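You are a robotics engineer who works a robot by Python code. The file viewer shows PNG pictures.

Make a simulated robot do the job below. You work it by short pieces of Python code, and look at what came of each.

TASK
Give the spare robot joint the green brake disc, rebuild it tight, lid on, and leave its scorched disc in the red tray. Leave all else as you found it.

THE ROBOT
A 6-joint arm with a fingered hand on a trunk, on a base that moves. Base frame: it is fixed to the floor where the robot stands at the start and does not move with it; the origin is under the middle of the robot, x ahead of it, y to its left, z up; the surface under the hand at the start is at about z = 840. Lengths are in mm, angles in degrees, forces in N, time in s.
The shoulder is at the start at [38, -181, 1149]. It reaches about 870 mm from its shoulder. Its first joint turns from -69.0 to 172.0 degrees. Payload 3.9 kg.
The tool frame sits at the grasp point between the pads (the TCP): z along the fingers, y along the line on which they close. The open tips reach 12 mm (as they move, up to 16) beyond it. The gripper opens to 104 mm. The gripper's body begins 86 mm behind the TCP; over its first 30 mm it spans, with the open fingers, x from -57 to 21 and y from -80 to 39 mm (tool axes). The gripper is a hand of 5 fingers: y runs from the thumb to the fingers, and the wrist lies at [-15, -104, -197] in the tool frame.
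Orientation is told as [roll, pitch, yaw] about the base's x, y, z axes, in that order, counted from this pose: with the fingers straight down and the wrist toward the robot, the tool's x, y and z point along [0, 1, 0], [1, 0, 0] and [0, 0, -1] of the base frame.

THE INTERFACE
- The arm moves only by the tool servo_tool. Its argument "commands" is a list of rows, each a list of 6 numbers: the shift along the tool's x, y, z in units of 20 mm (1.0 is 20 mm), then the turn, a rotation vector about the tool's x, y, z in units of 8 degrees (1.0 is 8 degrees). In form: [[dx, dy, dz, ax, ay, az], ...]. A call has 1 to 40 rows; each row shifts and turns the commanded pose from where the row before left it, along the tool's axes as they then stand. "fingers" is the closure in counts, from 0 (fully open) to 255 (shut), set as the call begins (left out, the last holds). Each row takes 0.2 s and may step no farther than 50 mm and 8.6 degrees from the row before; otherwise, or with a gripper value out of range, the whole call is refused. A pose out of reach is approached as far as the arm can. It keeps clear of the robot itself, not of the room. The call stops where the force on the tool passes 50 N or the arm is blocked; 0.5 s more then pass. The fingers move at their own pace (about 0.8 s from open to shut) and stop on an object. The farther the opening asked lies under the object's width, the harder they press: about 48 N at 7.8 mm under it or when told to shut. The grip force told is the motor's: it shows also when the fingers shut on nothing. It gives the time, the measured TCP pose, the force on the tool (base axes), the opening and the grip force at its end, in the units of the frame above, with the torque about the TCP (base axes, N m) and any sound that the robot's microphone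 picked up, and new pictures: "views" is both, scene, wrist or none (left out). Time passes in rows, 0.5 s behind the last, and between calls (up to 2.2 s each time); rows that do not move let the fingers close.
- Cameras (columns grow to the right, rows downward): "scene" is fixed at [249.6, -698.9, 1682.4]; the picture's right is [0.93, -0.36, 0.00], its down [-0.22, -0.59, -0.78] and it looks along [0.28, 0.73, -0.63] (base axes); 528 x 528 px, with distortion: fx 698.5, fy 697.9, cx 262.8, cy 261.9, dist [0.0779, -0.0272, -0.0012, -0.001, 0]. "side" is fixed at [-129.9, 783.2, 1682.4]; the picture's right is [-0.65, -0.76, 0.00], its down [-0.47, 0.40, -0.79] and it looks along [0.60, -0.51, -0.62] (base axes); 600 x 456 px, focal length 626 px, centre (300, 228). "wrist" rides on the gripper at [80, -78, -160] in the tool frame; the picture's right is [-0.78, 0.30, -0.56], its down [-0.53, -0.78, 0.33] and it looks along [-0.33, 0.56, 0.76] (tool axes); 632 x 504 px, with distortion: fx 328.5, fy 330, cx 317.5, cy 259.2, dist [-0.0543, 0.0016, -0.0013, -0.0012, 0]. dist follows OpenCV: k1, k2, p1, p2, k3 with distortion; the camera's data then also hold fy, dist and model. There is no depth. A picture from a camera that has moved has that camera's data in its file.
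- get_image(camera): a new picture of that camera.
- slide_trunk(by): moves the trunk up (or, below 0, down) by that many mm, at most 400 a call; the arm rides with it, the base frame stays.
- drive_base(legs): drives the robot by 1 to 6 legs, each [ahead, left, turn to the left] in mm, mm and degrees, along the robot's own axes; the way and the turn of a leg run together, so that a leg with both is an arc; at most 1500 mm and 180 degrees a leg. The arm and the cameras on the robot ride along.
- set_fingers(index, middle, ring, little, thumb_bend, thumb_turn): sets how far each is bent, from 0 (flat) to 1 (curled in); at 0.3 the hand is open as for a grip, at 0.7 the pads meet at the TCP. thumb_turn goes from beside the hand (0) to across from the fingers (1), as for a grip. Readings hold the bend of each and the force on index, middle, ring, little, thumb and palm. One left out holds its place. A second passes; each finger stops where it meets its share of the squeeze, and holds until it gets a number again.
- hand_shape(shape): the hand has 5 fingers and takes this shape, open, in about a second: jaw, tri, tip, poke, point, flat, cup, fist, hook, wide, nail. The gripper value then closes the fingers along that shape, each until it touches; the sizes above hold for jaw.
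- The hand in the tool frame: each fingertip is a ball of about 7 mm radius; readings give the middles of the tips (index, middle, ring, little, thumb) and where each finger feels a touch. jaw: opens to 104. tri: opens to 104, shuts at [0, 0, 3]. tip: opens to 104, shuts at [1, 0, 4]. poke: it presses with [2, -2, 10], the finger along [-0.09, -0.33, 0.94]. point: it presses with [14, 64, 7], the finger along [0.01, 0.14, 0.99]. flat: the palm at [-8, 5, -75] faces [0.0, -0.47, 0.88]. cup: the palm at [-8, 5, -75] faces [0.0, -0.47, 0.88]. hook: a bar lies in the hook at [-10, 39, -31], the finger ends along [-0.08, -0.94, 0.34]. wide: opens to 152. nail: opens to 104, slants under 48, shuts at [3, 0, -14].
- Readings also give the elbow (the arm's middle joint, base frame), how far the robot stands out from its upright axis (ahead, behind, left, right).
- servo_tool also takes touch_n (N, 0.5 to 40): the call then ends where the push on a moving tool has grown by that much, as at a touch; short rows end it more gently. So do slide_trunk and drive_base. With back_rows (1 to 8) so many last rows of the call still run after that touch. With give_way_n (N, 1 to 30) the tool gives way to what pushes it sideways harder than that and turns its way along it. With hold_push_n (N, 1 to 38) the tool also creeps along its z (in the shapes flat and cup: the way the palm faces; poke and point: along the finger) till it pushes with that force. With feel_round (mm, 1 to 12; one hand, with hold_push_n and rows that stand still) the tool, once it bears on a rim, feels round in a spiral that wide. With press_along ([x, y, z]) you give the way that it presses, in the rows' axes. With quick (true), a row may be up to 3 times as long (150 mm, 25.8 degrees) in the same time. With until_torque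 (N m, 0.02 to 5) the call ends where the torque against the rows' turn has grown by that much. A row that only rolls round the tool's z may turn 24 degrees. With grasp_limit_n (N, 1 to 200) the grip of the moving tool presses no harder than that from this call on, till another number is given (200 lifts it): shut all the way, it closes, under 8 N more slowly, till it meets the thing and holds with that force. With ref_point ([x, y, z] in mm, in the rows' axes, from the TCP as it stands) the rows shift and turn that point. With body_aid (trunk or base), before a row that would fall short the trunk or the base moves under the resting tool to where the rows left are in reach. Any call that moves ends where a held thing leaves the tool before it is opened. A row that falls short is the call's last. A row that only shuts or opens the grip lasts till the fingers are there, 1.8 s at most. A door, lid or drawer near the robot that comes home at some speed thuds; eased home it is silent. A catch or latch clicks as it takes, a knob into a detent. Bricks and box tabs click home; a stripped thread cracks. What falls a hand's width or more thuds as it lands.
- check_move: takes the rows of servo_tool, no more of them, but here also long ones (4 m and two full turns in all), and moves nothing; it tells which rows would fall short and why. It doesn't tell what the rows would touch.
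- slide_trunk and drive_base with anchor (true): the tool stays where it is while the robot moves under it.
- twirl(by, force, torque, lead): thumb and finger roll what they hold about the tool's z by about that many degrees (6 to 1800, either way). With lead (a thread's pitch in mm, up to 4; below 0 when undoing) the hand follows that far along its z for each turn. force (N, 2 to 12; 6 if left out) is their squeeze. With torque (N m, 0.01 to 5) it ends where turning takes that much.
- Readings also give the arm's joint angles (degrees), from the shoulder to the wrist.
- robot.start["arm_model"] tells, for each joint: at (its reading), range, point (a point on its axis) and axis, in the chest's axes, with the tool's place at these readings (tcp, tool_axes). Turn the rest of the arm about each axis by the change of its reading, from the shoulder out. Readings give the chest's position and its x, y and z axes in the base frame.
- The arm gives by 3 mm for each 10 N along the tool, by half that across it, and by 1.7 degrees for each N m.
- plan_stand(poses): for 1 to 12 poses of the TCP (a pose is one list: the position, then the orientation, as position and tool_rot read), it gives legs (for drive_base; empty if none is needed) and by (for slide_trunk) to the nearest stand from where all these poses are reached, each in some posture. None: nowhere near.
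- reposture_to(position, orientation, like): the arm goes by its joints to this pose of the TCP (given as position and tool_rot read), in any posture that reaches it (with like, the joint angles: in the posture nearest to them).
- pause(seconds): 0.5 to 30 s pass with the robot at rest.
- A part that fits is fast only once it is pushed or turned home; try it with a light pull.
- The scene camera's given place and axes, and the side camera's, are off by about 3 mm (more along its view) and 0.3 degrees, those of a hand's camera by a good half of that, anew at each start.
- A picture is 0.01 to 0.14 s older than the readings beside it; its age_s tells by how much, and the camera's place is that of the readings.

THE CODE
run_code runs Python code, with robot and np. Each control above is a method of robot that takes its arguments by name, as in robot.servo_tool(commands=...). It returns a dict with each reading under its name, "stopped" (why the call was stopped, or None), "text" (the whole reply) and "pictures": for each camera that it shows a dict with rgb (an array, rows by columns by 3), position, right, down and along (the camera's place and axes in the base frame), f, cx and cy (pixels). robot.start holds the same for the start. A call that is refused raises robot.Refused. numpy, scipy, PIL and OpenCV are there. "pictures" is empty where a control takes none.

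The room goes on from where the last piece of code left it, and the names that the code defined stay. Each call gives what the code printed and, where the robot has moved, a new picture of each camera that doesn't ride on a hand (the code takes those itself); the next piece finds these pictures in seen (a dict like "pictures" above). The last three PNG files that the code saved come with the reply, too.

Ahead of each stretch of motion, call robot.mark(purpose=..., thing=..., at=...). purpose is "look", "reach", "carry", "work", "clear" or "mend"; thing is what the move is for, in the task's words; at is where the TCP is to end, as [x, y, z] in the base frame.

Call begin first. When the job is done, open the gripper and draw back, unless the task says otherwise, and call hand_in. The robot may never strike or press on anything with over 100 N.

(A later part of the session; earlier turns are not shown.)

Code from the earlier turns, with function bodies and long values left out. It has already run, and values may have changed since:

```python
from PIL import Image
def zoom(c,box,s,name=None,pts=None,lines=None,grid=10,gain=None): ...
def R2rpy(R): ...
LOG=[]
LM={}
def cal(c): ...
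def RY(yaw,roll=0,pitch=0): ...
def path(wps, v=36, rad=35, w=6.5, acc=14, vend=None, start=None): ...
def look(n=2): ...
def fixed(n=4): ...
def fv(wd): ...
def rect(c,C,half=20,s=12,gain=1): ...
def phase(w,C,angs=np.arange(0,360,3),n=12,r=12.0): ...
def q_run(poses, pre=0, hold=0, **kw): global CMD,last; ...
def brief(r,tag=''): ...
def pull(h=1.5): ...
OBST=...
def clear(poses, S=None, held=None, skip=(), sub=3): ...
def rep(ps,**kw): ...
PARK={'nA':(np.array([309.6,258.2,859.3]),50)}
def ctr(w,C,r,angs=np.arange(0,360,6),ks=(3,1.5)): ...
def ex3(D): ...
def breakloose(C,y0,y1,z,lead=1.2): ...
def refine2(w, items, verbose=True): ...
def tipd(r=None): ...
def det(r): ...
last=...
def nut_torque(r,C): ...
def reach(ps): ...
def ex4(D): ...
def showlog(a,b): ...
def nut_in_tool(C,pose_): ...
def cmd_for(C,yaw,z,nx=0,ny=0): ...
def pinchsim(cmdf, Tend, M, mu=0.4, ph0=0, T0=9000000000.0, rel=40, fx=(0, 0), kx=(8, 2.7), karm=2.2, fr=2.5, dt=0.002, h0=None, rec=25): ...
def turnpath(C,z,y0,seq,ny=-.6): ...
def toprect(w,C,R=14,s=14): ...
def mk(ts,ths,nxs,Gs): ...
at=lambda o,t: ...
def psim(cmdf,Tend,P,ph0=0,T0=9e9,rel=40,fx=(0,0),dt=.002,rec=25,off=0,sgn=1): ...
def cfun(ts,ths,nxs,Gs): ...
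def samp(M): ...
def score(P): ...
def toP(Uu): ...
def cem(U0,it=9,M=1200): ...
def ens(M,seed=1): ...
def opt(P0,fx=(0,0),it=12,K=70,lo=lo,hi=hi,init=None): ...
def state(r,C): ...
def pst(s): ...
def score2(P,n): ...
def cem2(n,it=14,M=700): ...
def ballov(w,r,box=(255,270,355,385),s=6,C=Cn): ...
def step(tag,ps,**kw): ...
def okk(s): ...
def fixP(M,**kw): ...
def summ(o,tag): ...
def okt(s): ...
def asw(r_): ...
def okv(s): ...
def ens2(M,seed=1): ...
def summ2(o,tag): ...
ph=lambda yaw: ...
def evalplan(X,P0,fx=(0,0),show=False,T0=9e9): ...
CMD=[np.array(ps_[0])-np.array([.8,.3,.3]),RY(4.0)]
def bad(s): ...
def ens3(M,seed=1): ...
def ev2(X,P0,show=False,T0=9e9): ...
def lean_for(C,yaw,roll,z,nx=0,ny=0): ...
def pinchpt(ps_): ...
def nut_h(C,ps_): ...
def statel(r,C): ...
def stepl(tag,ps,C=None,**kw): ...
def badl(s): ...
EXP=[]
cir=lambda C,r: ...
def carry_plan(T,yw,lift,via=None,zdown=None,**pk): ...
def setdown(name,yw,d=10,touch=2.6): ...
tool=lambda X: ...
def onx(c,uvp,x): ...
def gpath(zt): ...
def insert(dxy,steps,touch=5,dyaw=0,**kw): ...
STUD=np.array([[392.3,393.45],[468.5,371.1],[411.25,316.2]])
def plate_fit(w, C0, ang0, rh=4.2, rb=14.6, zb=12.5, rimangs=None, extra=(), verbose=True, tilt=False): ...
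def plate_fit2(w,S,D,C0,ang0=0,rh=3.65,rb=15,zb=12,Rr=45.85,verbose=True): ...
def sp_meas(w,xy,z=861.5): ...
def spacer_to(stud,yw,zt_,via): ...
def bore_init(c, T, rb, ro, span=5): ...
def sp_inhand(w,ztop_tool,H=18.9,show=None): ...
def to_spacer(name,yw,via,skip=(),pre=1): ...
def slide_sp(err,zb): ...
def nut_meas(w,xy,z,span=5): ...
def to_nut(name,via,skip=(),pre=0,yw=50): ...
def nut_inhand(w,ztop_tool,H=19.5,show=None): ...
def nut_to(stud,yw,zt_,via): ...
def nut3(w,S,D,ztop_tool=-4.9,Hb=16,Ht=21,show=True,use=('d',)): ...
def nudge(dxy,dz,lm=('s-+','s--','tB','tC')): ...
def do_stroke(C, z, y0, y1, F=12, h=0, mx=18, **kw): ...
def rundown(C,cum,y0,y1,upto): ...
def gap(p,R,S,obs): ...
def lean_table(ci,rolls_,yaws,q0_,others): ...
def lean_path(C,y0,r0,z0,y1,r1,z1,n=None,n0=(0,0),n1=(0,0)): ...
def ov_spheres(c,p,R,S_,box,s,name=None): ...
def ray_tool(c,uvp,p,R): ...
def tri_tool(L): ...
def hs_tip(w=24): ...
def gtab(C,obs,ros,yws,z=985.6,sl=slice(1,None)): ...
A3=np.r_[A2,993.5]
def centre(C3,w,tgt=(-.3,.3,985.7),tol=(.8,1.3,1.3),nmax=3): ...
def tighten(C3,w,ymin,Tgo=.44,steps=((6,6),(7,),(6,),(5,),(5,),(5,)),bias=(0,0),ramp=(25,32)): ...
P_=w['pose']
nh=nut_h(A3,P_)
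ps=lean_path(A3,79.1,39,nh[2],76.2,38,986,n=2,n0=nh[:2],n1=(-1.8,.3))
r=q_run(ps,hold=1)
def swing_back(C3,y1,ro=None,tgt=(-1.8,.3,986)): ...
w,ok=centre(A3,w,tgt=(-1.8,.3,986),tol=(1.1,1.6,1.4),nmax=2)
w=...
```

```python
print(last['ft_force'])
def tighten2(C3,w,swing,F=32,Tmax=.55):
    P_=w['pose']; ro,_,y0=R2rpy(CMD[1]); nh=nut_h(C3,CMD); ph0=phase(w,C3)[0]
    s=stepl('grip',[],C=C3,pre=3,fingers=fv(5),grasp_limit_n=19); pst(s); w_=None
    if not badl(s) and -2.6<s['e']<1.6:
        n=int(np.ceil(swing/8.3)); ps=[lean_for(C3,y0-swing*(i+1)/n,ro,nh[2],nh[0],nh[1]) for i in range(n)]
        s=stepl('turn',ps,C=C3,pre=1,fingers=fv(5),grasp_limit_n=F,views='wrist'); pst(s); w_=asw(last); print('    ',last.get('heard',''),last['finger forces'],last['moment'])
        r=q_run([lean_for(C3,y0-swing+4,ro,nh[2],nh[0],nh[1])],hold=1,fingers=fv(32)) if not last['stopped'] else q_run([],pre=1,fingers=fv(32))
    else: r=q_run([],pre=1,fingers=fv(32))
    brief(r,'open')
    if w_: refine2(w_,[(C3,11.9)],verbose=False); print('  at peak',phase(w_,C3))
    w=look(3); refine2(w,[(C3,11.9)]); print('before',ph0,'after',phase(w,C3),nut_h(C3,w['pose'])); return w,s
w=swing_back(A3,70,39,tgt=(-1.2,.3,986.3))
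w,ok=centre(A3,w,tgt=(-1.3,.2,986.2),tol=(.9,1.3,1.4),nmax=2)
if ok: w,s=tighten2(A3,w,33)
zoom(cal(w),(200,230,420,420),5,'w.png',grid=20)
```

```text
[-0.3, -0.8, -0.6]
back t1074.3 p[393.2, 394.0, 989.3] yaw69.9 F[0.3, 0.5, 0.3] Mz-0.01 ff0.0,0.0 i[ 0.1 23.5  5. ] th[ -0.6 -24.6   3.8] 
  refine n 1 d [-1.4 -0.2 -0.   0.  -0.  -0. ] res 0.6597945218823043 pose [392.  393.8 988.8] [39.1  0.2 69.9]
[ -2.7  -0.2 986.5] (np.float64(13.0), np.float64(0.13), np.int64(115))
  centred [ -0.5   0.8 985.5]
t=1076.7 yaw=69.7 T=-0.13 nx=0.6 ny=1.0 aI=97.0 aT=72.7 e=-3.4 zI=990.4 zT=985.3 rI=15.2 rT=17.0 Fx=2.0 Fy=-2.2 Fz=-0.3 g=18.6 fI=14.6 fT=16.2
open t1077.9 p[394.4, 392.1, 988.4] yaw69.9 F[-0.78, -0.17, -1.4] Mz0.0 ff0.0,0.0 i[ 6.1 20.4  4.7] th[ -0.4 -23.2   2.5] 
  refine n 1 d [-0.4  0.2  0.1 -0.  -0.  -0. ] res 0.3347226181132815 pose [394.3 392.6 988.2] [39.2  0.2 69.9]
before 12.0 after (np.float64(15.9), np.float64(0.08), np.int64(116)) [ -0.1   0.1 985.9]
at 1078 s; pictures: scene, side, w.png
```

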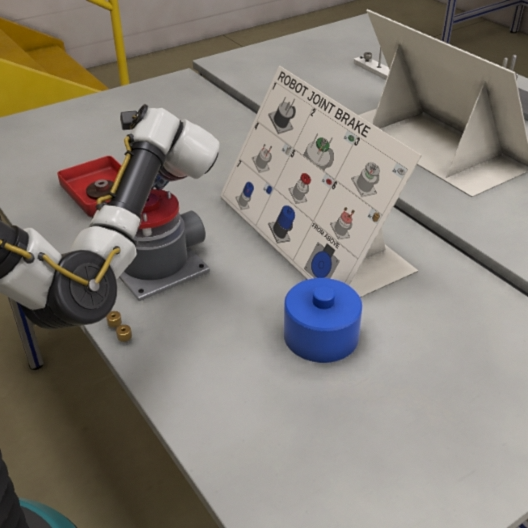

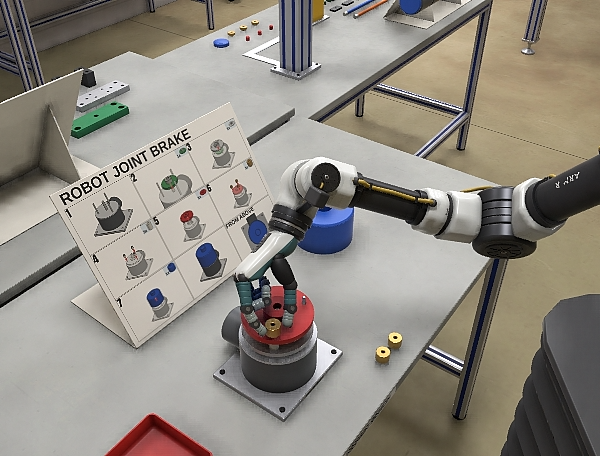

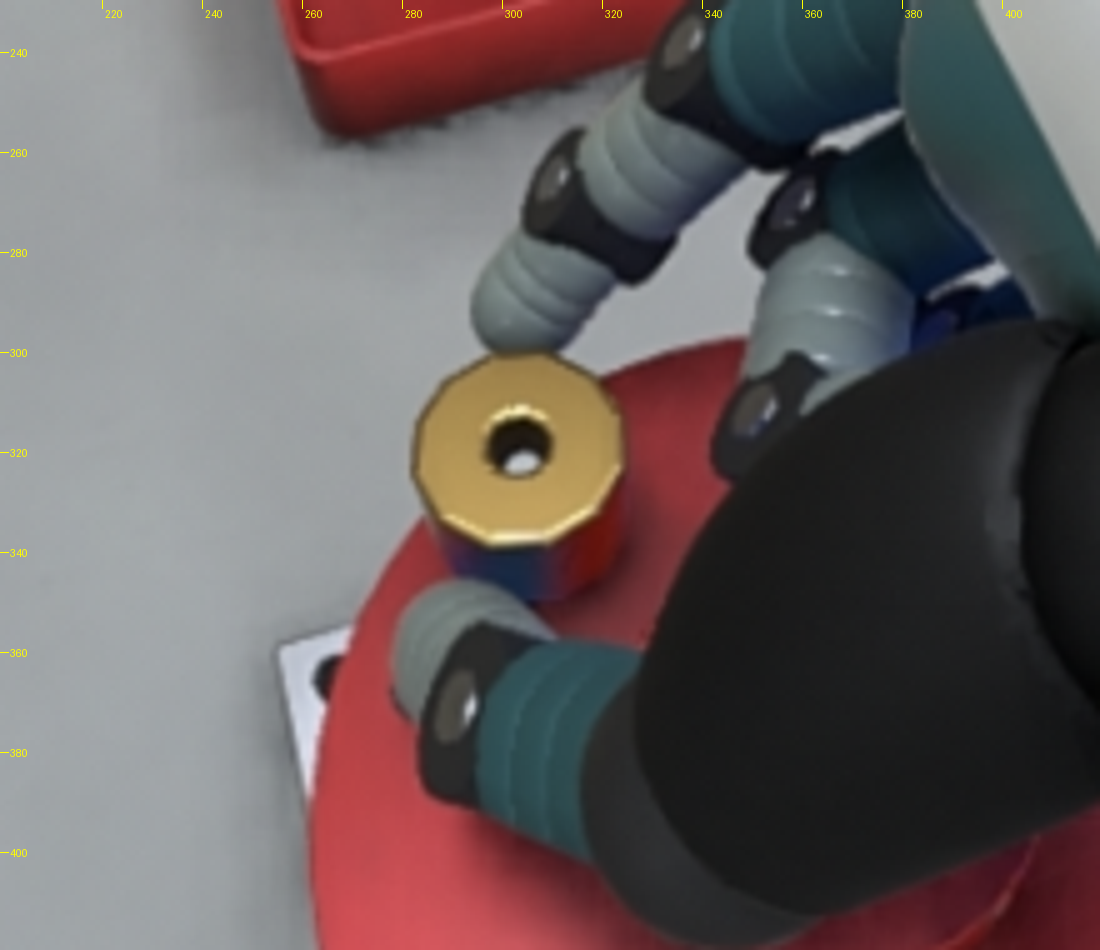

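```python
for i in range(3):
    r=robot.pause(seconds=.5); last=r; LOG.append({k:v for k,v in r.items() if k!='pictures'}); brief(r,'rest'); print(r['bend'],r.get('touch'))
    for j in range(2):
        w=look(1); refine2(w,[(A3,11.9)],verbose=False); print('   ',phase(w,A3),w.get('age_s'))
a=rect(cal(w),A3,18,14); a.save('w.png')
```

```text
rest t1078.4 p[394.2, 392.0, 988.1] yaw69.9 F[0.59, 0.17, -0.16] Mz-0.01 ff0.0,0.1 i[ 1.1 22.8  3.9] th[  0.  -24.7   2.9] 
[0.57, 0.93, 0.95, 0.97, 0.58, 1.0] None
    (np.float64(12.6), np.float64(0.13), np.int64(118)) 0.123
    (np.float64(12.6), np.float64(0.12), np.int64(118)) 0.123
rest t1078.9 p[394.1, 392.0, 988.1] yaw69.9 F[-0.19, 0.04, 0.13] Mz0.05 ff0.0,0.0 i[ 0.  21.8  3.5] th[  0.  -24.7   2.9] 
[0.57, 0.93, 0.95, 0.96, 0.58, 1.0] None
    (np.float64(13.6), np.float64(0.09), np.int64(119)) 0.131
    (np.float64(13.4), np.float64(0.11), np.int64(119)) 0.131
rest t1079.4 p[394.1, 392.0, 988.2] yaw69.9 F[-0.11, -0.14, 0.33] Mz-0.02 ff0.0,0.0 i[ 0.  21.8  3.5] th[  0.  -24.7   2.9] 
[0.57, 0.93, 0.95, 0.96, 0.58, 1.0] None
    (np.float64(12.8), np.float64(0.1), np.int64(119)) 0.106
    (np.float64(13.2), np.float64(0.1), np.int64(119)) 0.106
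at 1079 s; pictures: scene, side, w.png
```

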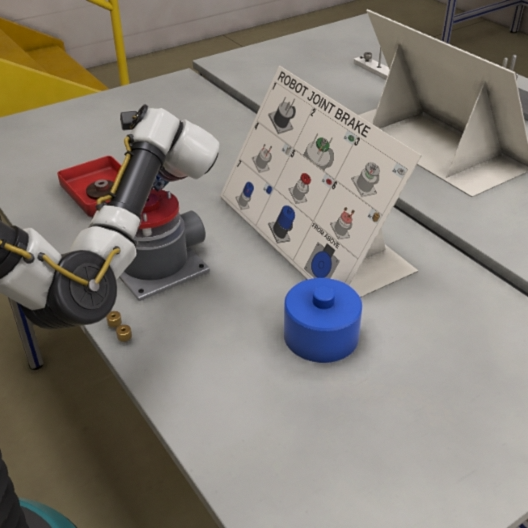

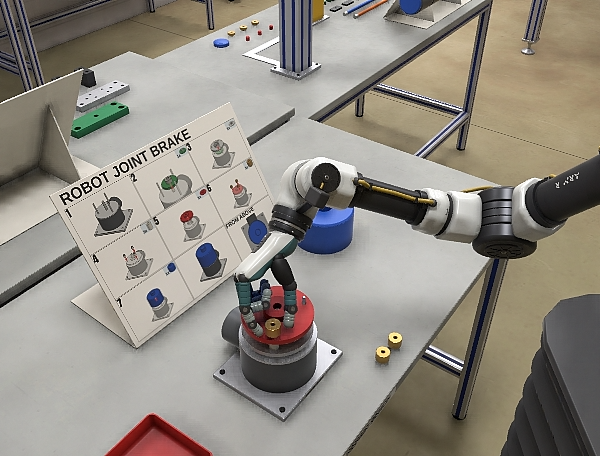

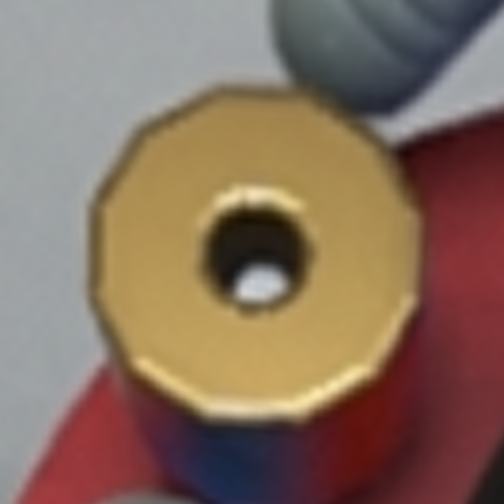

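```python
for l in LOG:
    if 40<l['clock']<590 and 'position' in l:
        p=np.array(l['position']); d=[np.linalg.norm(p[:2]-s) for s in STUD]; i=int(np.argmin(d))
        if d[i]<15:
            T=nut_torque(l,np.r_[STUD[i],990])
            if abs(T)>.13: print('ABC'[i],l['clock'],'yaw',l['tool_rot'][2],'roll',l['tool_rot'][0],'T %.2f'%T,'g',l['grip_force'],l.get('shape'),'F',np.round(l['ft_force']).tolist(),'x',l['fingertips'][0][0],l['fingertips'][4][0],(l['stopped'] or '')[:30])
```

```text
A 154.9 yaw 49.9 roll -0.1 T -0.20 g 34.7 tip F [4.0, -5.0, 1.0] x -0.1 5.2 
A 156.1 yaw 69.5 roll -0.1 T -0.32 g 35.2 tip F [5.0, -5.0, 2.0] x 0.4 5.5 
B 313.3 yaw 67.6 roll -0.1 T -0.17 g 2.6 tip F [6.0, -5.0, 31.0] x 1.5 1.2 
C 475.3 yaw 3.4 roll -0.4 T -0.17 g 32.1 tip F [1.0, 0.0, 1.0] x 0.2 7.7 
C 476.2 yaw 19.6 roll -0.4 T -0.35 g 42.7 tip F [-4.0, -1.0, 0.0] x -0.3 9.1 
C 494.4 yaw 3.0 roll -0.2 T -0.19 g 12.1 tip F [-1.0, 2.0, 1.0] x 0.9 3.0 
C 495.0 yaw 11.6 roll -0.2 T -0.23 g 12.1 tip F [-0.0, 2.0, -0.0] x -0.2 5.2 
C 512.4 yaw -38.7 roll 0.1 T 0.20 g 29.3 tri F [7.0, 6.0, -0.0] x 2.6 -1.5 
C 513.3 yaw -22.7 roll 0.2 T -0.22 g 23.2 tri F [0.0, 4.0, -1.0] x 9.0 6.0 
C 514.3 yaw -6.0 roll -0.2 T -0.21 g 23.1 tri F [-4.0, 2.0, -0.0] x 9.5 0.3 
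C 522.0 yaw -14.6 roll -0.4 T -0.27 g 0.0 tri F [20.0, -24.0, -2.0] x 7.6 0.1 
C 522.7 yaw -5.9 roll -0.4 T -0.17 g 0.1 tri F [28.0, -7.0, -1.0] x 7.7 0.1 
C 539.5 yaw -1.5 roll -0.1 T -0.18 g 30.1 tip F [-1.0, -1.0, 0.0] x -0.3 4.2 
C 540.2 yaw 0.3 roll -0.3 T -0.22 g 28.3 tip F [-1.0, -3.0, 0.0] x -0.3 4.2 
C 540.7 yaw 2.1 roll -0.3 T -0.23 g 26.7 tip F [-0.0, -2.0, 0.0] x 0.5 2.9 
C 541.3 yaw 7.2 roll -0.4 T -0.34 g 26.9 tip F [1.0, -2.0, 0.0] x 0.5 3.3 
C 541.9 yaw 12.0 roll 0.5 T -0.14 g 29.4 tip F [-2.0, 12.0, -0.0] x 2.3 -1.5 
C 548.8 yaw -21.3 roll -0.3 T -0.17 g 29.0 tip F [-3.0, -2.0, 1.0] x -0.5 -0.4 
C 559.9 yaw 4.1 roll 0.4 T -0.21 g 0.1 tri F [33.0, 16.0, -1.0] x 9.6 8.1 
C 568.6 yaw 4.3 roll -0.1 T -0.14 g 37.2 tip F [-4.0, -2.0, -0.0] x -0.8 5.9 
C 569.3 yaw 6.6 roll -0.1 T -0.24 g 37.0 tip F [-4.0, -5.0, -1.0] x 0.1 5.9 
C 569.8 yaw 7.8 roll -0.3 T -0.30 g 37.0 tip F [-4.0, -5.0, 1.0] x 0.1 4.7 
C 570.3 yaw 12.6 roll -0.3 T -0.37 g 36.9 tip F [-4.0, -4.0, 0.0] x 0.3 4.7 
C 570.9 yaw 17.0 roll 0.2 T -0.19 g 36.9 tip F [-8.0, 9.0, -1.0] x 2.0 -2.3 
C 579.7 yaw 12.3 roll 54.7 T -0.31 g 40.2 tip F [-2.0, 3.0, 0.0] x -1.0 3.0
at 1079 s; pictures: none, as the robot has not moved
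```

```python
w=look(3); S,D=fixed(3)
Image.fromarray(np.clip(w['rgb'],0,255).astype(np.uint8)).save('w.png'); Image.fromarray(np.clip(S['rgb'],0,255).astype(np.uint8)).save('s.png'); Image.fromarray(np.clip(D['rgb'],0,255).astype(np.uint8)).save('d.png')
print(last['text'])
```

```text
clock: 1079.4
position: [394.1, 392.0, 988.2]
tool_rot: [39.2, 0.3, 69.9]
ft_force: [0.0, -0.2, -0.3]
mean force: [-0.11, -0.14, 0.33]
moment: [0.0, 0.03, -0.02]
grip_width: 31.4
grip_force: 0.0
shape: tip
bend: [0.57, 0.93, 0.95, 0.96, 0.58, 1.0]
finger forces: [0.0, 0.1, 0.0, 0.0, 0.0, 0.1]
fingertips: [[0.0, 21.8, 3.5], [-8.7, -4.5, -47.2], [-24.2, -6.9, -55.9], [-36.0, -8.0, -61.5], [0.0, -24.7, 2.9]]
joint angles: [15.7, 32.1, 0.0, 96.2, 74.4, -79.2, 1.7]
elbow: [252.8, 35.0, 1085.9]
trunk travel left (down, up): [-452.0, 5.0]
robot x, y, heading: [-91.7, 176.2, 50.5]
stands out: [542.0, 309.0, 286.0, 455.0]
chest position: [-110.5, 152.6, 1348.9]
chest axes: [[0.636, 0.7717, -0.0009], [-0.7717, 0.636, 0.0032], [0.003, -0.0013, 1.0]]
stops so far: 1, the hardest at 61 N
at 1079 s; pictures: w.png, s.png, d.png
```

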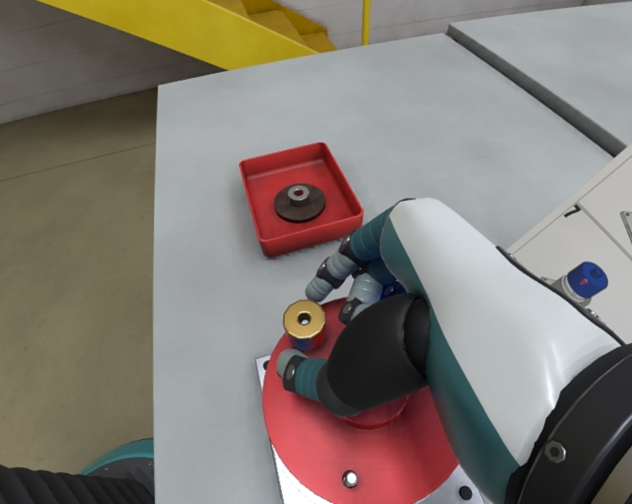

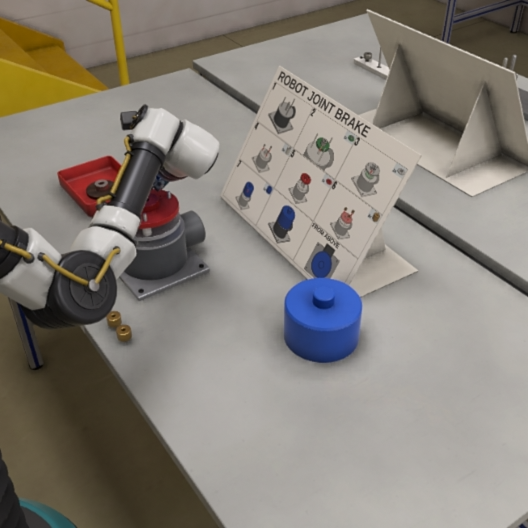

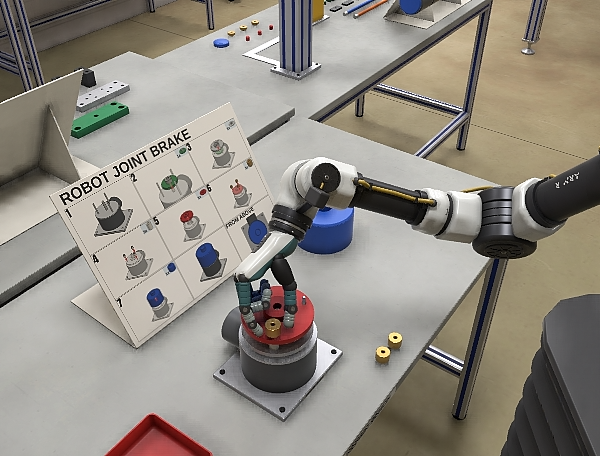

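```python
refine2(w,[(A3,11.9)]); print(nut_h(A3,w['pose']),phase(w,A3),nut_h(A3,CMD),R2rpy(CMD[1]))
def tighten3(C3,w,swing,F=32,pre=4,back=4):
    ro,_,y0=R2rpy(CMD[1]); nh=nut_h(C3,CMD); ph0=phase(w,C3)[0]; w_=None
    s=stepl('grip',[],C=C3,pre=pre,fingers=fv(5),grasp_limit_n=16); pst(s); ok=not badl(s) and -3<s['e']<3
    if ok: s=stepl('g25',[],C=C3,pre=1,fingers=fv(5),grasp_limit_n=25); pst(s); ok=not badl(s) and -3.5<s['e']<3.5
    if ok:
        n=int(np.ceil(swing/8.3)); ps=[lean_for(C3,y0-swing*(i+1)/n,ro,nh[2],nh[0],nh[1]) for i in range(n)]
        s=stepl('turn',ps,C=C3,pre=1,fingers=fv(5),grasp_limit_n=F,views='wrist'); pst(s); w_=asw(last); print('    ',last.get('heard',''),last['finger forces'],last['moment'])
    r=q_run([],pre=1,fingers=fv(32)); brief(r,'open')
    if w_:
        try: refine2(w_,[(C3,11.9)],verbose=False); print('  at peak',phase(w_,C3))
        except Exception as ex: print(ex)
    w=look(3); refine2(w,[(C3,11.9)]); print('before',ph0,'after',phase(w,C3),nut_h(C3,w['pose'])); return w,s
for r_,s_,tag in EXP[-22:]:
    print(tag,end=' '); pst(s_)
```

```text
refine n 1 d [-0.6  0.2  0.1 -0.  -0.   0. ] res 0.40703315542129664 pose [393.9 392.4 988. ] [39.2  0.3 69.9]
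[ -0.4   0.5 985.6] (np.float64(13.1), np.float64(0.1), np.int64(119)) [  0.2   0.7 986. ] [39. -0. 70.]
g40 t=1039.2 yaw=93.1 T=-0.06 nx=5.0 ny=3.1 aI=68.6 aT=117.7 e=6.9 zI=985.4 zT=986.1 rI=14.5 rT=16.3 Fx=-5.6 Fy=-4.2 Fz=0.6 g=40.5 fI=28.8 fT=35.8
grip t=1044.6 yaw=92.9 T=-0.01 nx=-0.3 ny=-0.2 aI=94.9 aT=90.5 e=-0.6 zI=984.8 zT=985.0 rI=17.8 rT=16.6 Fx=-0.2 Fy=2.9 Fz=0.3 g=15.7 fI=16.9 fT=14.2
g28 t=1045.2 yaw=92.9 T=-0.01 nx=-0.4 ny=0.1 aI=93.5 aT=93.7 e=0.0 zI=984.4 zT=984.5 rI=17.0 rT=17.1 Fx=-0.4 Fy=2.4 Fz=0.1 g=28.4 fI=27.7 fT=25.4
g40 t=1045.8 yaw=92.8 T=-0.07 nx=0.8 ny=2.8 aI=92.3 aT=100.9 e=1.2 zI=985.2 zT=988.0 rI=16.7 rT=16.7 Fx=-0.8 Fy=-2.8 Fz=-1.4 g=40.2 fI=28.6 fT=30.7
turn t=1046.7 yaw=78.7 T=-0.06 nx=8.4 ny=1.1 aI=44.1 aT=159.8 e=16.2 zI=987.7 zT=988.1 rI=14.0 rT=17.4 Fx=-12.3 Fy=-1.5 Fz=3.4 g=40.2 fI=25.0 fT=28.6
grip t=1053.3 yaw=76.1 T=0.01 nx=-1.5 ny=-0.3 aI=79.9 aT=75.6 e=-0.6 zI=985.6 zT=986.0 rI=16.6 rT=16.1 Fx=0.5 Fy=0.4 Fz=0.3 g=15.6 fI=13.3 fT=13.4
g25 t=1054.0 yaw=76.1 T=0.05 nx=-1.3 ny=-0.3 aI=81.5 aT=71.5 e=-1.4 zI=983.9 zT=985.3 rI=14.6 rT=15.6 Fx=0.4 Fy=0.2 Fz=-0.2 g=24.9 fI=22.2 fT=22.2
g32 t=1054.7 yaw=76.1 T=0.05 nx=-1.4 ny=-0.1 aI=84.8 aT=74.7 e=-1.4 zI=985.0 zT=986.4 rI=15.0 rT=15.5 Fx=0.3 Fy=-1.7 Fz=0.5 g=32.2 fI=27.3 fT=28.3
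turn t=1055.6 yaw=64.5 T=0.20 nx=-1.7 ny=1.5 aI=77.3 aT=67.5 e=-1.4 zI=986.1 zT=986.6 rI=15.2 rT=16.0 Fx=2.9 Fy=-1.8 Fz=0.0 g=31.8 fI=29.9 fT=30.7
turn t=1056.6 yaw=57.3 T=0.21 nx=-1.4 ny=1.5 aI=69.2 aT=61.2 e=-1.1 zI=985.8 zT=986.5 rI=15.2 rT=16.0 Fx=3.3 Fy=-3.0 Fz=-0.5 g=32.1 fI=30.5 fT=32.1
turn t=1057.2 yaw=51.3 T=0.09 nx=-1.0 ny=1.2 aI=61.5 aT=51.6 e=-1.4 zI=984.5 zT=986.2 rI=15.4 rT=16.7 Fx=3.1 Fy=-1.6 Fz=-0.1 g=31.8 fI=29.8 fT=29.9
turn t=1057.8 yaw=46.3 T=0.18 nx=-1.1 ny=1.3 aI=56.6 aT=46.5 e=-1.4 zI=984.6 zT=986.1 rI=15.4 rT=16.8 Fx=1.9 Fy=0.5 Fz=-0.5 g=32.2 fI=30.6 fT=30.5
turn t=1058.4 yaw=41.5 T=0.26 nx=-1.1 ny=1.3 aI=52.0 aT=43.2 e=-1.2 zI=984.7 zT=985.8 rI=15.3 rT=16.2 Fx=3.0 Fy=-0.3 Fz=0.1 g=31.6 fI=31.0 fT=31.2
turn t=1059.0 yaw=36.6 T=0.28 nx=-0.9 ny=1.1 aI=46.4 aT=36.2 e=-1.4 zI=984.7 zT=987.0 rI=15.5 rT=17.0 Fx=2.4 Fy=-0.2 Fz=0.3 g=31.9 fI=31.0 fT=31.1
grip t=1065.1 yaw=77.4 T=-0.01 nx=-0.3 ny=1.8 aI=84.7 aT=78.0 e=-0.9 zI=986.0 zT=985.8 rI=15.1 rT=16.9 Fx=2.3 Fy=1.2 Fz=0.4 g=15.5 fI=14.5 fT=14.5
g25 t=1065.8 yaw=77.5 T=0.01 nx=-2.0 ny=0.6 aI=86.9 aT=72.0 e=-2.1 zI=986.3 zT=986.4 rI=15.0 rT=15.8 Fx=3.6 Fy=-0.7 Fz=-0.8 g=24.9 fI=23.2 fT=23.0
g32 t=1066.4 yaw=77.6 T=-0.01 nx=-1.9 ny=0.8 aI=86.6 aT=67.8 e=-2.6 zI=984.8 zT=987.1 rI=14.8 rT=15.3 Fx=5.4 Fy=-1.5 Fz=0.1 g=31.9 fI=27.4 fT=28.6
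turn t=1067.3 yaw=63.8 T=0.11 nx=-5.6 ny=1.1 aI=86.7 aT=47.1 e=-5.5 zI=986.4 zT=987.0 rI=15.5 rT=14.6 Fx=8.0 Fy=1.2 Fz=0.6 g=31.8 fI=29.1 fT=26.5
turn t=1067.8 yaw=57.2 T=0.20 nx=-5.8 ny=2.7 aI=83.2 aT=48.4 e=-4.9 zI=985.4 zT=985.1 rI=14.1 rT=15.8 Fx=9.7 Fy=-1.6 Fz=-0.2 g=31.6 fI=30.4 fT=27.9
turn t=1068.3 yaw=51.9 T=0.27 nx=-6.3 ny=2.5 aI=81.6 aT=43.3 e=-5.4 zI=985.4 zT=984.6 rI=15.9 rT=15.7 Fx=10.6 Fy=-1.3 Fz=-0.1 g=31.9 fI=31.3 fT=28.3
turn t=1068.9 yaw=47.3 T=0.29 nx=-6.2 ny=2.5 aI=76.8 aT=31.8 e=-6.3 zI=985.1 zT=984.8 rI=15.8 rT=16.2 Fx=11.3 Fy=-1.2 Fz=-0.2 g=31.4 fI=32.6 fT=28.4
grip t=1076.7 yaw=69.7 T=-0.13 nx=0.6 ny=1.0 aI=97.0 aT=72.7 e=-3.4 zI=990.4 zT=985.3 rI=15.2 rT=17.0 Fx=2.0 Fy=-2.2 Fz=-0.3 g=18.6 fI=14.6 fT=16.2
at 1079 s; pictures: none, as the robot has not moved
```

```python
robot.mark(purpose='work',thing='brass nut: tighten',at=[392.,393.,988.])
nhc=nut_h(A3,CMD); nhm=nut_h(A3,w['pose']); tgt=np.array([-1.4,.1,985.7]); nc=tgt+(nhc-nhm)*.5
r=q_run([lean_for(A3,74,39,nc[2],nc[0],nc[1])],hold=1,fingers=fv(32)); brief(r,'line')
w=look(3); refine2(w,[(A3,11.9)]); nhm=nut_h(A3,w['pose']); print(nhm,phase(w,A3))
if -2.6<nhm[0]<-.4 and abs(nhm[1])<1.3 and abs(nhm[2]-985.7)<1.2:
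    w,s=tighten3(A3,w,36)
```

```text
line t1079.9 p[395.1, 393.0, 986.8] yaw73.9 F[0.5, -0.1, -0.6] Mz0.0 ff0.1,0.1 i[ 0.  21.8  3.5] th[  0.  -24.7   2.9] 
  refine n 1 d [-0.4  0.4  0.2 -0.  -0.  -0. ] res 0.3442186390886296 pose [393.5 393.4 987.6] [39.3  0.3 74. ]
[ -1.2  -0.3 985.2] (np.float64(14.7), np.float64(0.14), np.int64(117))
t=1081.6 yaw=73.9 T=0.02 nx=-2.1 ny=-0.1 aI=81.4 aT=68.4 e=-1.8 zI=984.7 zT=985.4 rI=16.5 rT=17.1 Fx=2.3 Fy=-0.7 Fz=-0.2 g=15.6 fI=14.1 fT=14.9
t=1082.2 yaw=73.9 T=-0.00 nx=-2.4 ny=0.1 aI=85.7 aT=63.9 e=-3.0 zI=984.2 zT=985.6 rI=15.7 rT=16.6 Fx=3.9 Fy=-0.5 Fz=0.4 g=25.5 fI=21.3 fT=20.9
t=1083.8 yaw=39.0 T=0.30 nx=-6.2 ny=1.7 aI=68.0 aT=29.8 e=-5.3 zI=985.3 zT=984.3 rI=16.3 rT=14.9 Fx=13.5 Fy=-3.7 Fz=-0.8 g=31.8 fI=33.1 fT=29.5
      [33.1, 0.0, 0.0, 0.0, 29.5, 0.1] [-0.06, 0.11, 0.31]
open t1086.6 p[385.9, 395.8, 987.5] yaw39.7 F[-0.64, 0.39, 0.75] Mz-0.01 ff0.0,0.0 i[-0.3 23.5  3.2] th[ -1.  -24.2   3.2] 
  at peak (np.float64(1.9), np.float64(0.05), np.int64(108))
  refine n 1 d [-0.2  0.4  0.1 -0.  -0.   0. ] res 0.30565752317443184 pose [385.3 396.  987.5] [40.   0.7 39.7]
before 14.7 after (np.float64(10.9), np.float64(0.08), np.int64(113)) [ -8.8   3.8 985.2]
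at 1087 s; pictures: scene, side
```

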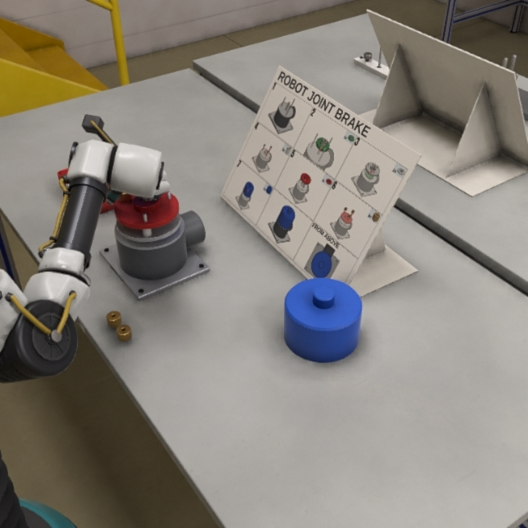

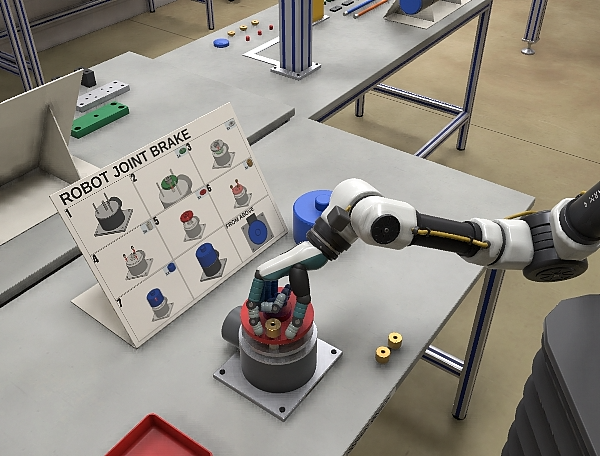

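```python
OBST['nA']=(392.3,393.45,12,993.5)
print(CMD[0],R2rpy(CMD[1]),PARK['nB'])
xy=PARK['nB'][0][:2]; g=cmd_for(xy,50,858.9,.3,0); up=(g[0]+[0,0,22],g[1])
via=[(CMD[0]+[-2,1,30],None),(np.array([335,290,1020.]),50)]
ps=path(via+[(up[0]+[0,0,22],50),up],rad=[13]*(len(via)-1)+[40,12],w=7.5,vend=4)
print(reach(ps+[g])); pr=rep(ps,S=hs_tip(32),skip=('pB',)); print(pr)
print(clear(ps,S=hs_tip(32),skip=('pB','nA')))
```

```text
[392.9 392.3 988.3] [39.  0. 38.] (array([319.6, 217.9, 859.2]), 50)
(True, 'every row is in reach')
rows 14 margin 6.0 smin 42.0 dq 8.0 [(1.2, 'nA', [392.0, 393.0, 997.0]), (6.4, 'hub', [393.0, 392.0, 991.0]), (9.5, 'stack', [393.0, 392.0, 991.0]), (19.0, 'pC', [320.0, 218.0, 881.0])]
[[ 392.  393.  997.   29.   78.    2.    1.   29.  115.   44.  -62.   38.]
 [ 389.  389. 1017.   25.   74.    3.    1.   30.  119.   43.  -66.   40.]
 [ 379.  371. 1019.   21.   67.    5.   -1.   31.  123.   39.  -71.   39.]
 [ 369.  354. 1019.   17.   59.    5.   -2.   30.  127.   35.  -76.   36.]
 [ 360.  336. 1019.   13.   52.    6.   -3.   28.  131.   30.  -81.   32.]
 [ 350.  318. 1019.   10.   46.    6.   -4.   25.  134.   24.  -87.   26.]
 [ 340.  297. 1013.    7.   42.    7.   -7.   20.  137.   17.  -90.   19.]
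 [ 332.  273.  992.    6.   42.    6.  -13.   20.  138.   12.  -87.   15.]
 [ 328.  256.  965.    7.   44.    8.  -20.   23.  137.   12.  -79.   17.]
 [ 324.  238.  937.    9.   48.    8.  -25.   25.  135.   12.  -70.   19.]
 [ 321.  224.  914.   12.   53.    6.  -29.   26.  132.   11.  -64.   20.]
 [ 320.  218.  896.   14.   58.    4.  -31.   25.  130.   10.  -60.   19.]
 [ 320.  218.  885.   16.   63.    2.  -31.   24.  128.   10.  -59.   17.]
 [ 320.  218.  881.   17.   65.    1.  -31.   23.  127.   10.  -58.   17.]]
[(6.4, 'hub', [393.0, 392.0, 991.0]), (9.5, 'stack', [393.0, 392.0, 991.0]), (19.0, 'pC', [320.0, 218.0, 881.0]), (24.4, 'stC', [393.0, 392.0, 991.0])]
at 1087 s; pictures: scene, side
```

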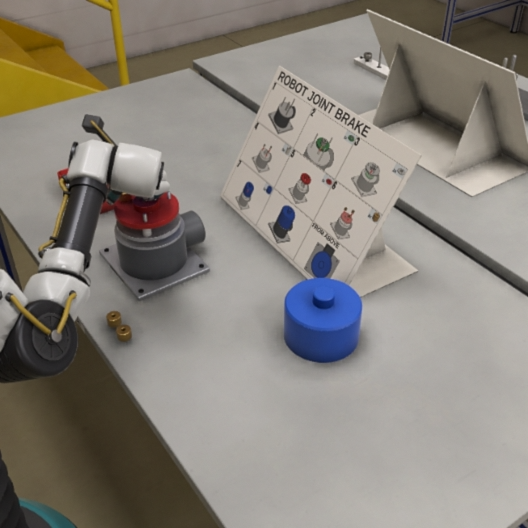

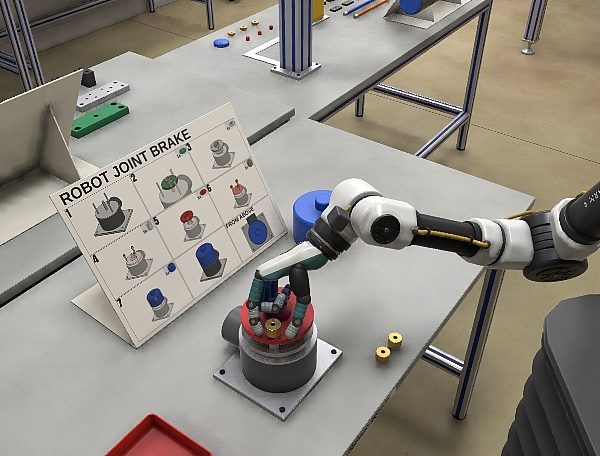

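```python
via=[(CMD[0]+[-2,1,30],None),(np.array([340,285,1012.]),50)]
out=to_nut('nB',via,skip=('nA',))
if out:
    w,e=out; zoom(cal(w),(240,250,400,400),5,'w1.png',grid=20,gain=.7)
```

```text
rows 13 margin 7.0 smin 42.0 dq 9.0 [(8.7, 'stack', [393.0, 392.0, 992.0]), (12.3, 'hub', [393.0, 392.0, 992.0]), (17.8, 'pC', [320.0, 218.0, 881.0]), (20.1, 'stB', [393.0, 392.0, 992.0])]
[[392.0, 393.0, 998.0], [388.0, 387.0, 1017.0], [379.0, 367.0, 1017.0], [369.0, 348.0, 1016.0], [360.0, 328.0, 1014.0], [350.0, 307.0, 1012.0], [339.0, 281.0, 998.0], [332.0, 259.0, 971.0], [327.0, 241.0, 940.0], [322.0, 226.0, 916.0], [320.0, 218.0, 897.0], [320.0, 218.0, 885.0], [320.0, 218.0, 881.0]]
over t1090.7 p[320.3, 217.1, 882.7] yaw50.1 F[0.8, -0.6, 0.9] Mz-0.02 ff0.1,0.0 i[-0.2 23.5  4.5] th[  0.2 -25.    3. ] 
  seen [320.6 217.2] move [  0.3  -1.2 -23.2]
down t1092.0 p[320.0, 216.1, 859.0] yaw50.1 F[0.3, 0.4, 0.0] Mz0.02 ff0.1,0.1 i[-0.2 23.5  4.5] th[  0.2 -25.    3. ] 
  in tool [-0.3 -0.1 -3.4]
at 1092 s; pictures: scene, side, w1.png
```

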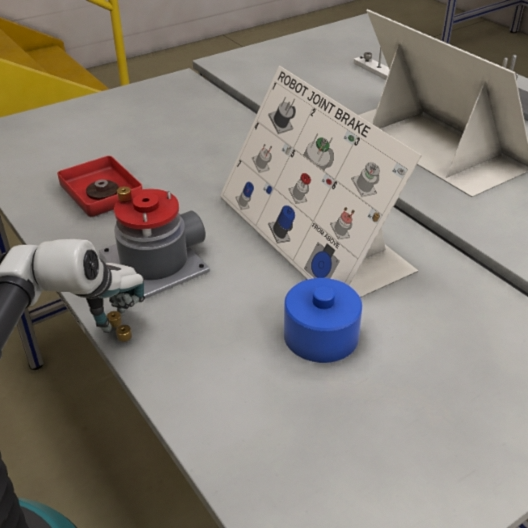

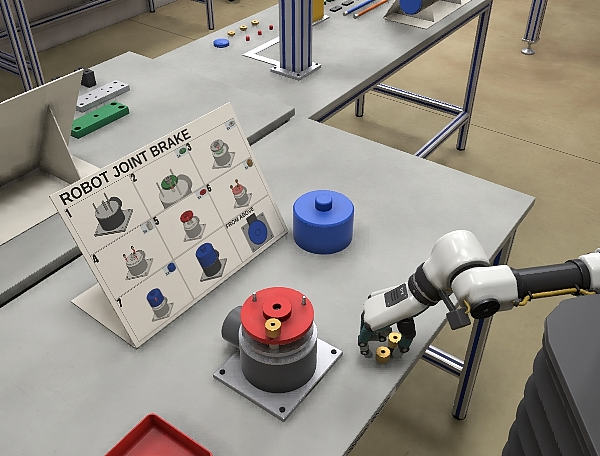

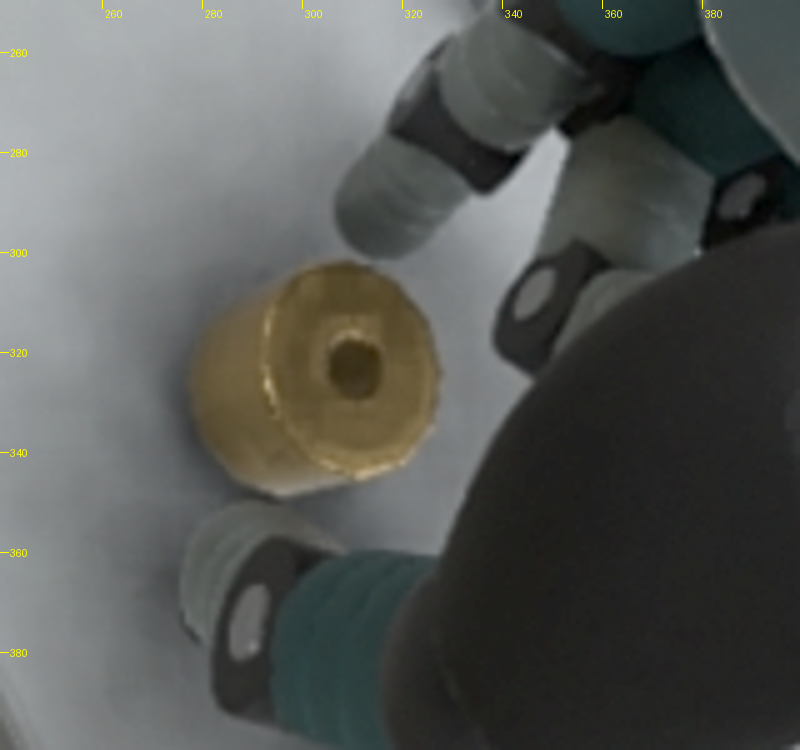

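```python
OBST.pop('pB',None); stB=OBST.pop('stB',None)
w=nut_to(STUD[1],130,-4.7,[(np.array([345,265,1022.]),80)])
if w:
    c=cal(w); zoom(c,(120,200,520,504),3,'w1.png',grid=20,pts=np.array([LM[k] for k in ('s-+','s--','s++','s+-','tC')]+[np.r_[STUD[1],987.7]]),gain=.8)
```

```text
grip t1093.4 p[320.0, 215.9, 858.8] yaw50.1 F[0.03, 0.02, -0.03] Mz0.03 ff10.4,10.5 i[ 1.1 14.7  3.8] th[  0.4 -17.7   3. ] 
   d 32.4 w 18.4 g 11.9 [[1.2, 10.3, 4.3], None, None, None, [0.2, -13.3, 2.9]] F [0.2, 0.0, 0.6] M [0.02, 0.01, 0.03] None
  top [318.5 215.2 863.2] bottom [317.7 214.5 843.7] in tool [ 0.1 -1.7 -4.7] [ 0.3 -2.7 14.8]
rows 15 margin 6.0 smin 13.0 dq 15.0 [(10.4, 'hub', [467.0, 373.0, 1008.0]), (13.2, 'pC', [320.0, 217.0, 869.0]), (18.0, 'stack', [467.0, 373.0, 1008.0]), (18.8, 'stC', [386.0, 301.0, 1024.0])]
(True, 'every row is in reach')
at 1093 s; pictures: scene, side, w1.png
```

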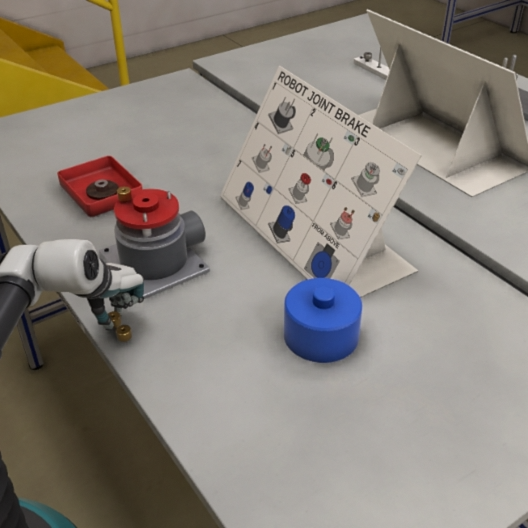

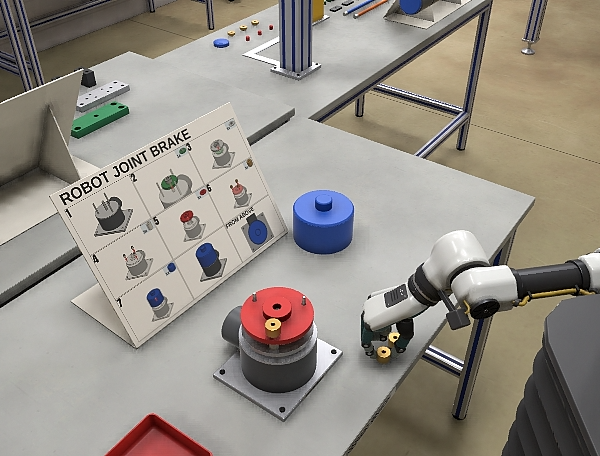

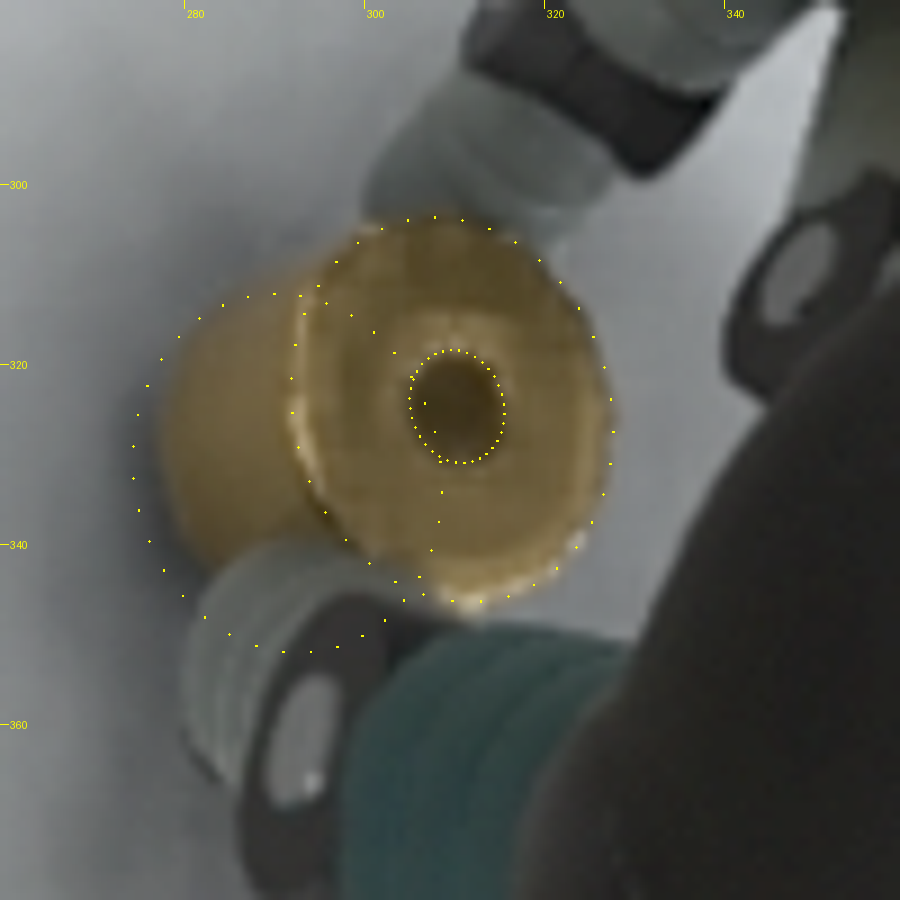

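```python
bt=np.array([.1,-1.7,16.3]); p0=CMD[0].copy()
def plan_nut(stud,yw,via,bt,gap_=5):
    up=cmd_for(stud,yw,987.7+gap_+bt[2],bt[0],bt[1])
    return path([(p0+[0,0,40],None)]+via+[(up[0]+[0,0,18],yw),(up[0]+[0,0,8],yw),up],rad=[18]+[40]*len(via)+[12,4],w=7.5,vend=3),up
for yw in (130,110):
  for via in ([(np.array([345,265,1022.]),80)],[(np.array([335,300,1020.]),55),(np.array([420,370,1030.]),90)],[(np.array([335,290,1020.]),50)],[(np.array([345,290,1020.]),60)],[(np.array([330,300,1020.]),90)]):
    ps,up=plan_nut(STUD[1],yw,via,bt); print(yw,via,end=' '); pr=rep(ps[1:],S=hs_tip(24),held=(12,17))
print(pr)
```

```text
130 [(array([ 345.,  265., 1022.]), 80)] rows 15 margin 6.0 smin 13.0 dq 15.0 [(10.4, 'hub', [467.0, 372.0, 1012.0]), (14.5, 'pC', [320.0, 217.0, 869.0]), (18.6, 'stC', [386.0, 301.0, 1024.0]), (19.5, 'stack', [467.0, 372.0, 1009.0])]
130 [(array([ 335.,  300., 1020.]), 55), (array([ 420.,  370., 1030.]), 90)] rows 18 margin 6.0 smin 43.0 dq 9.0 [(10.4, 'hub', [467.0, 372.0, 1012.0]), (14.6, 'pC', [320.0, 217.0, 869.0]), (17.4, 'nA', [404.0, 356.0, 1028.0]), (19.5, 'stack', [467.0, 372.0, 1009.0])]
130 [(array([ 335.,  290., 1020.]), 50)] rows 18 margin 6.0 smin 41.0 dq 10.0 [(10.4, 'hub', [467.0, 372.0, 1012.0]), (14.7, 'pC', [320.0, 217.0, 870.0]), (17.5, 'stC', [382.0, 319.0, 1022.0]), (19.5, 'stack', [467.0, 372.0, 1009.0])]
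130 [(array([ 345.,  290., 1020.]), 60)] rows 17 margin 6.0 smin 39.0 dq 10.0 [(10.4, 'hub', [467.0, 372.0, 1012.0]), (14.6, 'pC', [320.0, 217.0, 869.0]), (17.1, 'stC', [382.0, 315.0, 1022.0]), (19.5, 'stack', [467.0, 372.0, 1009.0])]
130 [(array([ 330.,  300., 1020.]), 90)] rows 15 margin 6.0 smin 37.0 dq 11.0 [(10.4, 'hub', [467.0, 372.0, 1012.0]), (14.6, 'pC', [320.0, 217.0, 869.0]), (17.9, 'stC', [386.0, 330.0, 1023.0]), (19.5, 'stack', [467.0, 372.0, 1009.0])]
110 [(array([ 345.,  265., 1022.]), 80)] rows 13 margin 7.0 smin 13.0 dq 16.0 [(11.0, 'hub', [468.0, 373.0, 1012.0]), (14.4, 'pC', [320.0, 217.0, 869.0]), (18.6, 'stC', [385.0, 300.0, 1024.0]), (19.5, 'stack', [468.0, 373.0, 1009.0])]
110 [(array([ 335.,  300., 1020.]), 55), (array([ 420.,  370., 1030.]), 90)] rows 15 margin 7.0 smin 43.0 dq 9.0 [(11.0, 'hub', [468.0, 373.0, 1012.0]), (14.7, 'pC', [320.0, 217.0, 870.0]), (17.2, 'nA', [403.0, 354.0, 1028.0]), (19.5, 'stack', [468.0, 373.0, 1009.0])]
110 [(array([ 335.,  290., 1020.]), 50)] rows 16 margin 6.0 smin 41.0 dq 10.0 [(11.0, 'hub', [468.0, 373.0, 1012.0]), (14.5, 'pC', [320.0, 217.0, 869.0]), (17.4, 'stC', [380.0, 318.0, 1022.0]), (19.5, 'stack', [468.0, 373.0, 1009.0])]
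110 [(array([ 345.,  290., 1020.]), 60)] rows 15 margin 7.0 smin 39.0 dq 10.0 [(11.0, 'hub', [468.0, 373.0, 1012.0]), (14.5, 'pC', [320.0, 217.0, 869.0]), (17.2, 'stC', [383.0, 316.0, 1022.0]), (19.5, 'stack', [468.0, 373.0, 1009.0])]
110 [(array([ 330.,  300., 1020.]), 90)] rows 14 margin 8.0 smin 38.0 dq 10.0 [(11.0, 'hub', [468.0, 373.0, 1012.0]), (14.5, 'pC', [320.0, 217.0, 869.0]), (17.6, 'stC', [382.0, 327.0, 1023.0]), (19.5, 'stack', [468.0, 373.0, 1009.0])]
[[ 320.  217.  890.   15.   61.    5.  -31.   25.  129.   10.  -59.   18.]
 [ 321.  229.  917.   12.   51.    6.  -29.   30.  132.   17.  -63.   16.]
 [ 323.  244.  938.   10.   45.    7.  -26.   34.  134.   24.  -65.   12.]
 [ 325.  258.  959.    8.   40.    8.  -23.   39.  136.   31.  -67.    8.]
 [ 327.  273.  980.    8.   38.    8.  -18.   42.  136.   39.  -70.    4.]
 [ 330.  287. 1000.    9.   38.    8.  -12.   44.  135.   47.  -74.   -1.]
 [ 344.  305. 1017.   12.   43.    8.   -4.   43.  132.   55.  -79.   -9.]
 [ 372.  322. 1022.   20.   54.    9.    5.   40.  124.   60.  -85.  -19.]
 [ 401.  337. 1024.   25.   65.    9.   12.   36.  115.   62.  -90.  -27.]
 [ 430.  353. 1025.   21.   76.   10.   20.   33.  105.   62.  -94.  -36.]
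 [ 453.  365. 1026.   18.   82.    9.   26.   31.   97.   62.  -97.  -43.]
 [ 468.  373. 1022.   17.   84.    6.   30.   29.   91.   61.  -98.  -48.]
 [ 468.  373. 1012.   18.   84.    1.   29.   29.   90.   60.  -97.  -49.]
 [ 468.  373. 1009.   18.   84.    0.   29.   28.   89.   60.  -97.  -50.]]
at 1093 s; pictures: none, as the robot has not moved
```

```python
ps,up=plan_nut(STUD[1],130,[(np.array([330,300,1020.]),90)],bt); ok=reach(ps); print(ok)
if ok[0]:
    robot.mark(purpose='carry',thing='brass nut: onto its stud',at=[float(up[0][0]),float(up[0][1]),995.])
    r=q_run(ps,hold=2); brief(r,'over'); det(r)
    w=look(3); S,D=fixed(3); c=cal(w)
    zoom(c,(120,200,520,504),3,'w1.png',grid=20,pts=np.array([LM[k] for k in ('s-+','s--','s++','s+-','tC')]+[np.r_[STUD[1],987.7],A3]),gain=.8)
```

```text
(True, 'every row is in reach')
over t1097.7 p[469.5, 373.9, 1008.3] yaw130.0 F[-0.29, -0.06, -0.39] Mz-0.01 ff10.5,10.5 i[ 1.1 14.7  3.8] th[  1.3 -18.    2.4] 
   d 32.7 w 18.2 g 11.6 [[1.1, 9.5, 3.2], None, None, None, [0.9, -12.7, 3.4]] F [-0.3, 0.2, -0.5] M [0.05, 0.01, -0.01] None
at 1098 s; pictures: scene, side, w1.png
```

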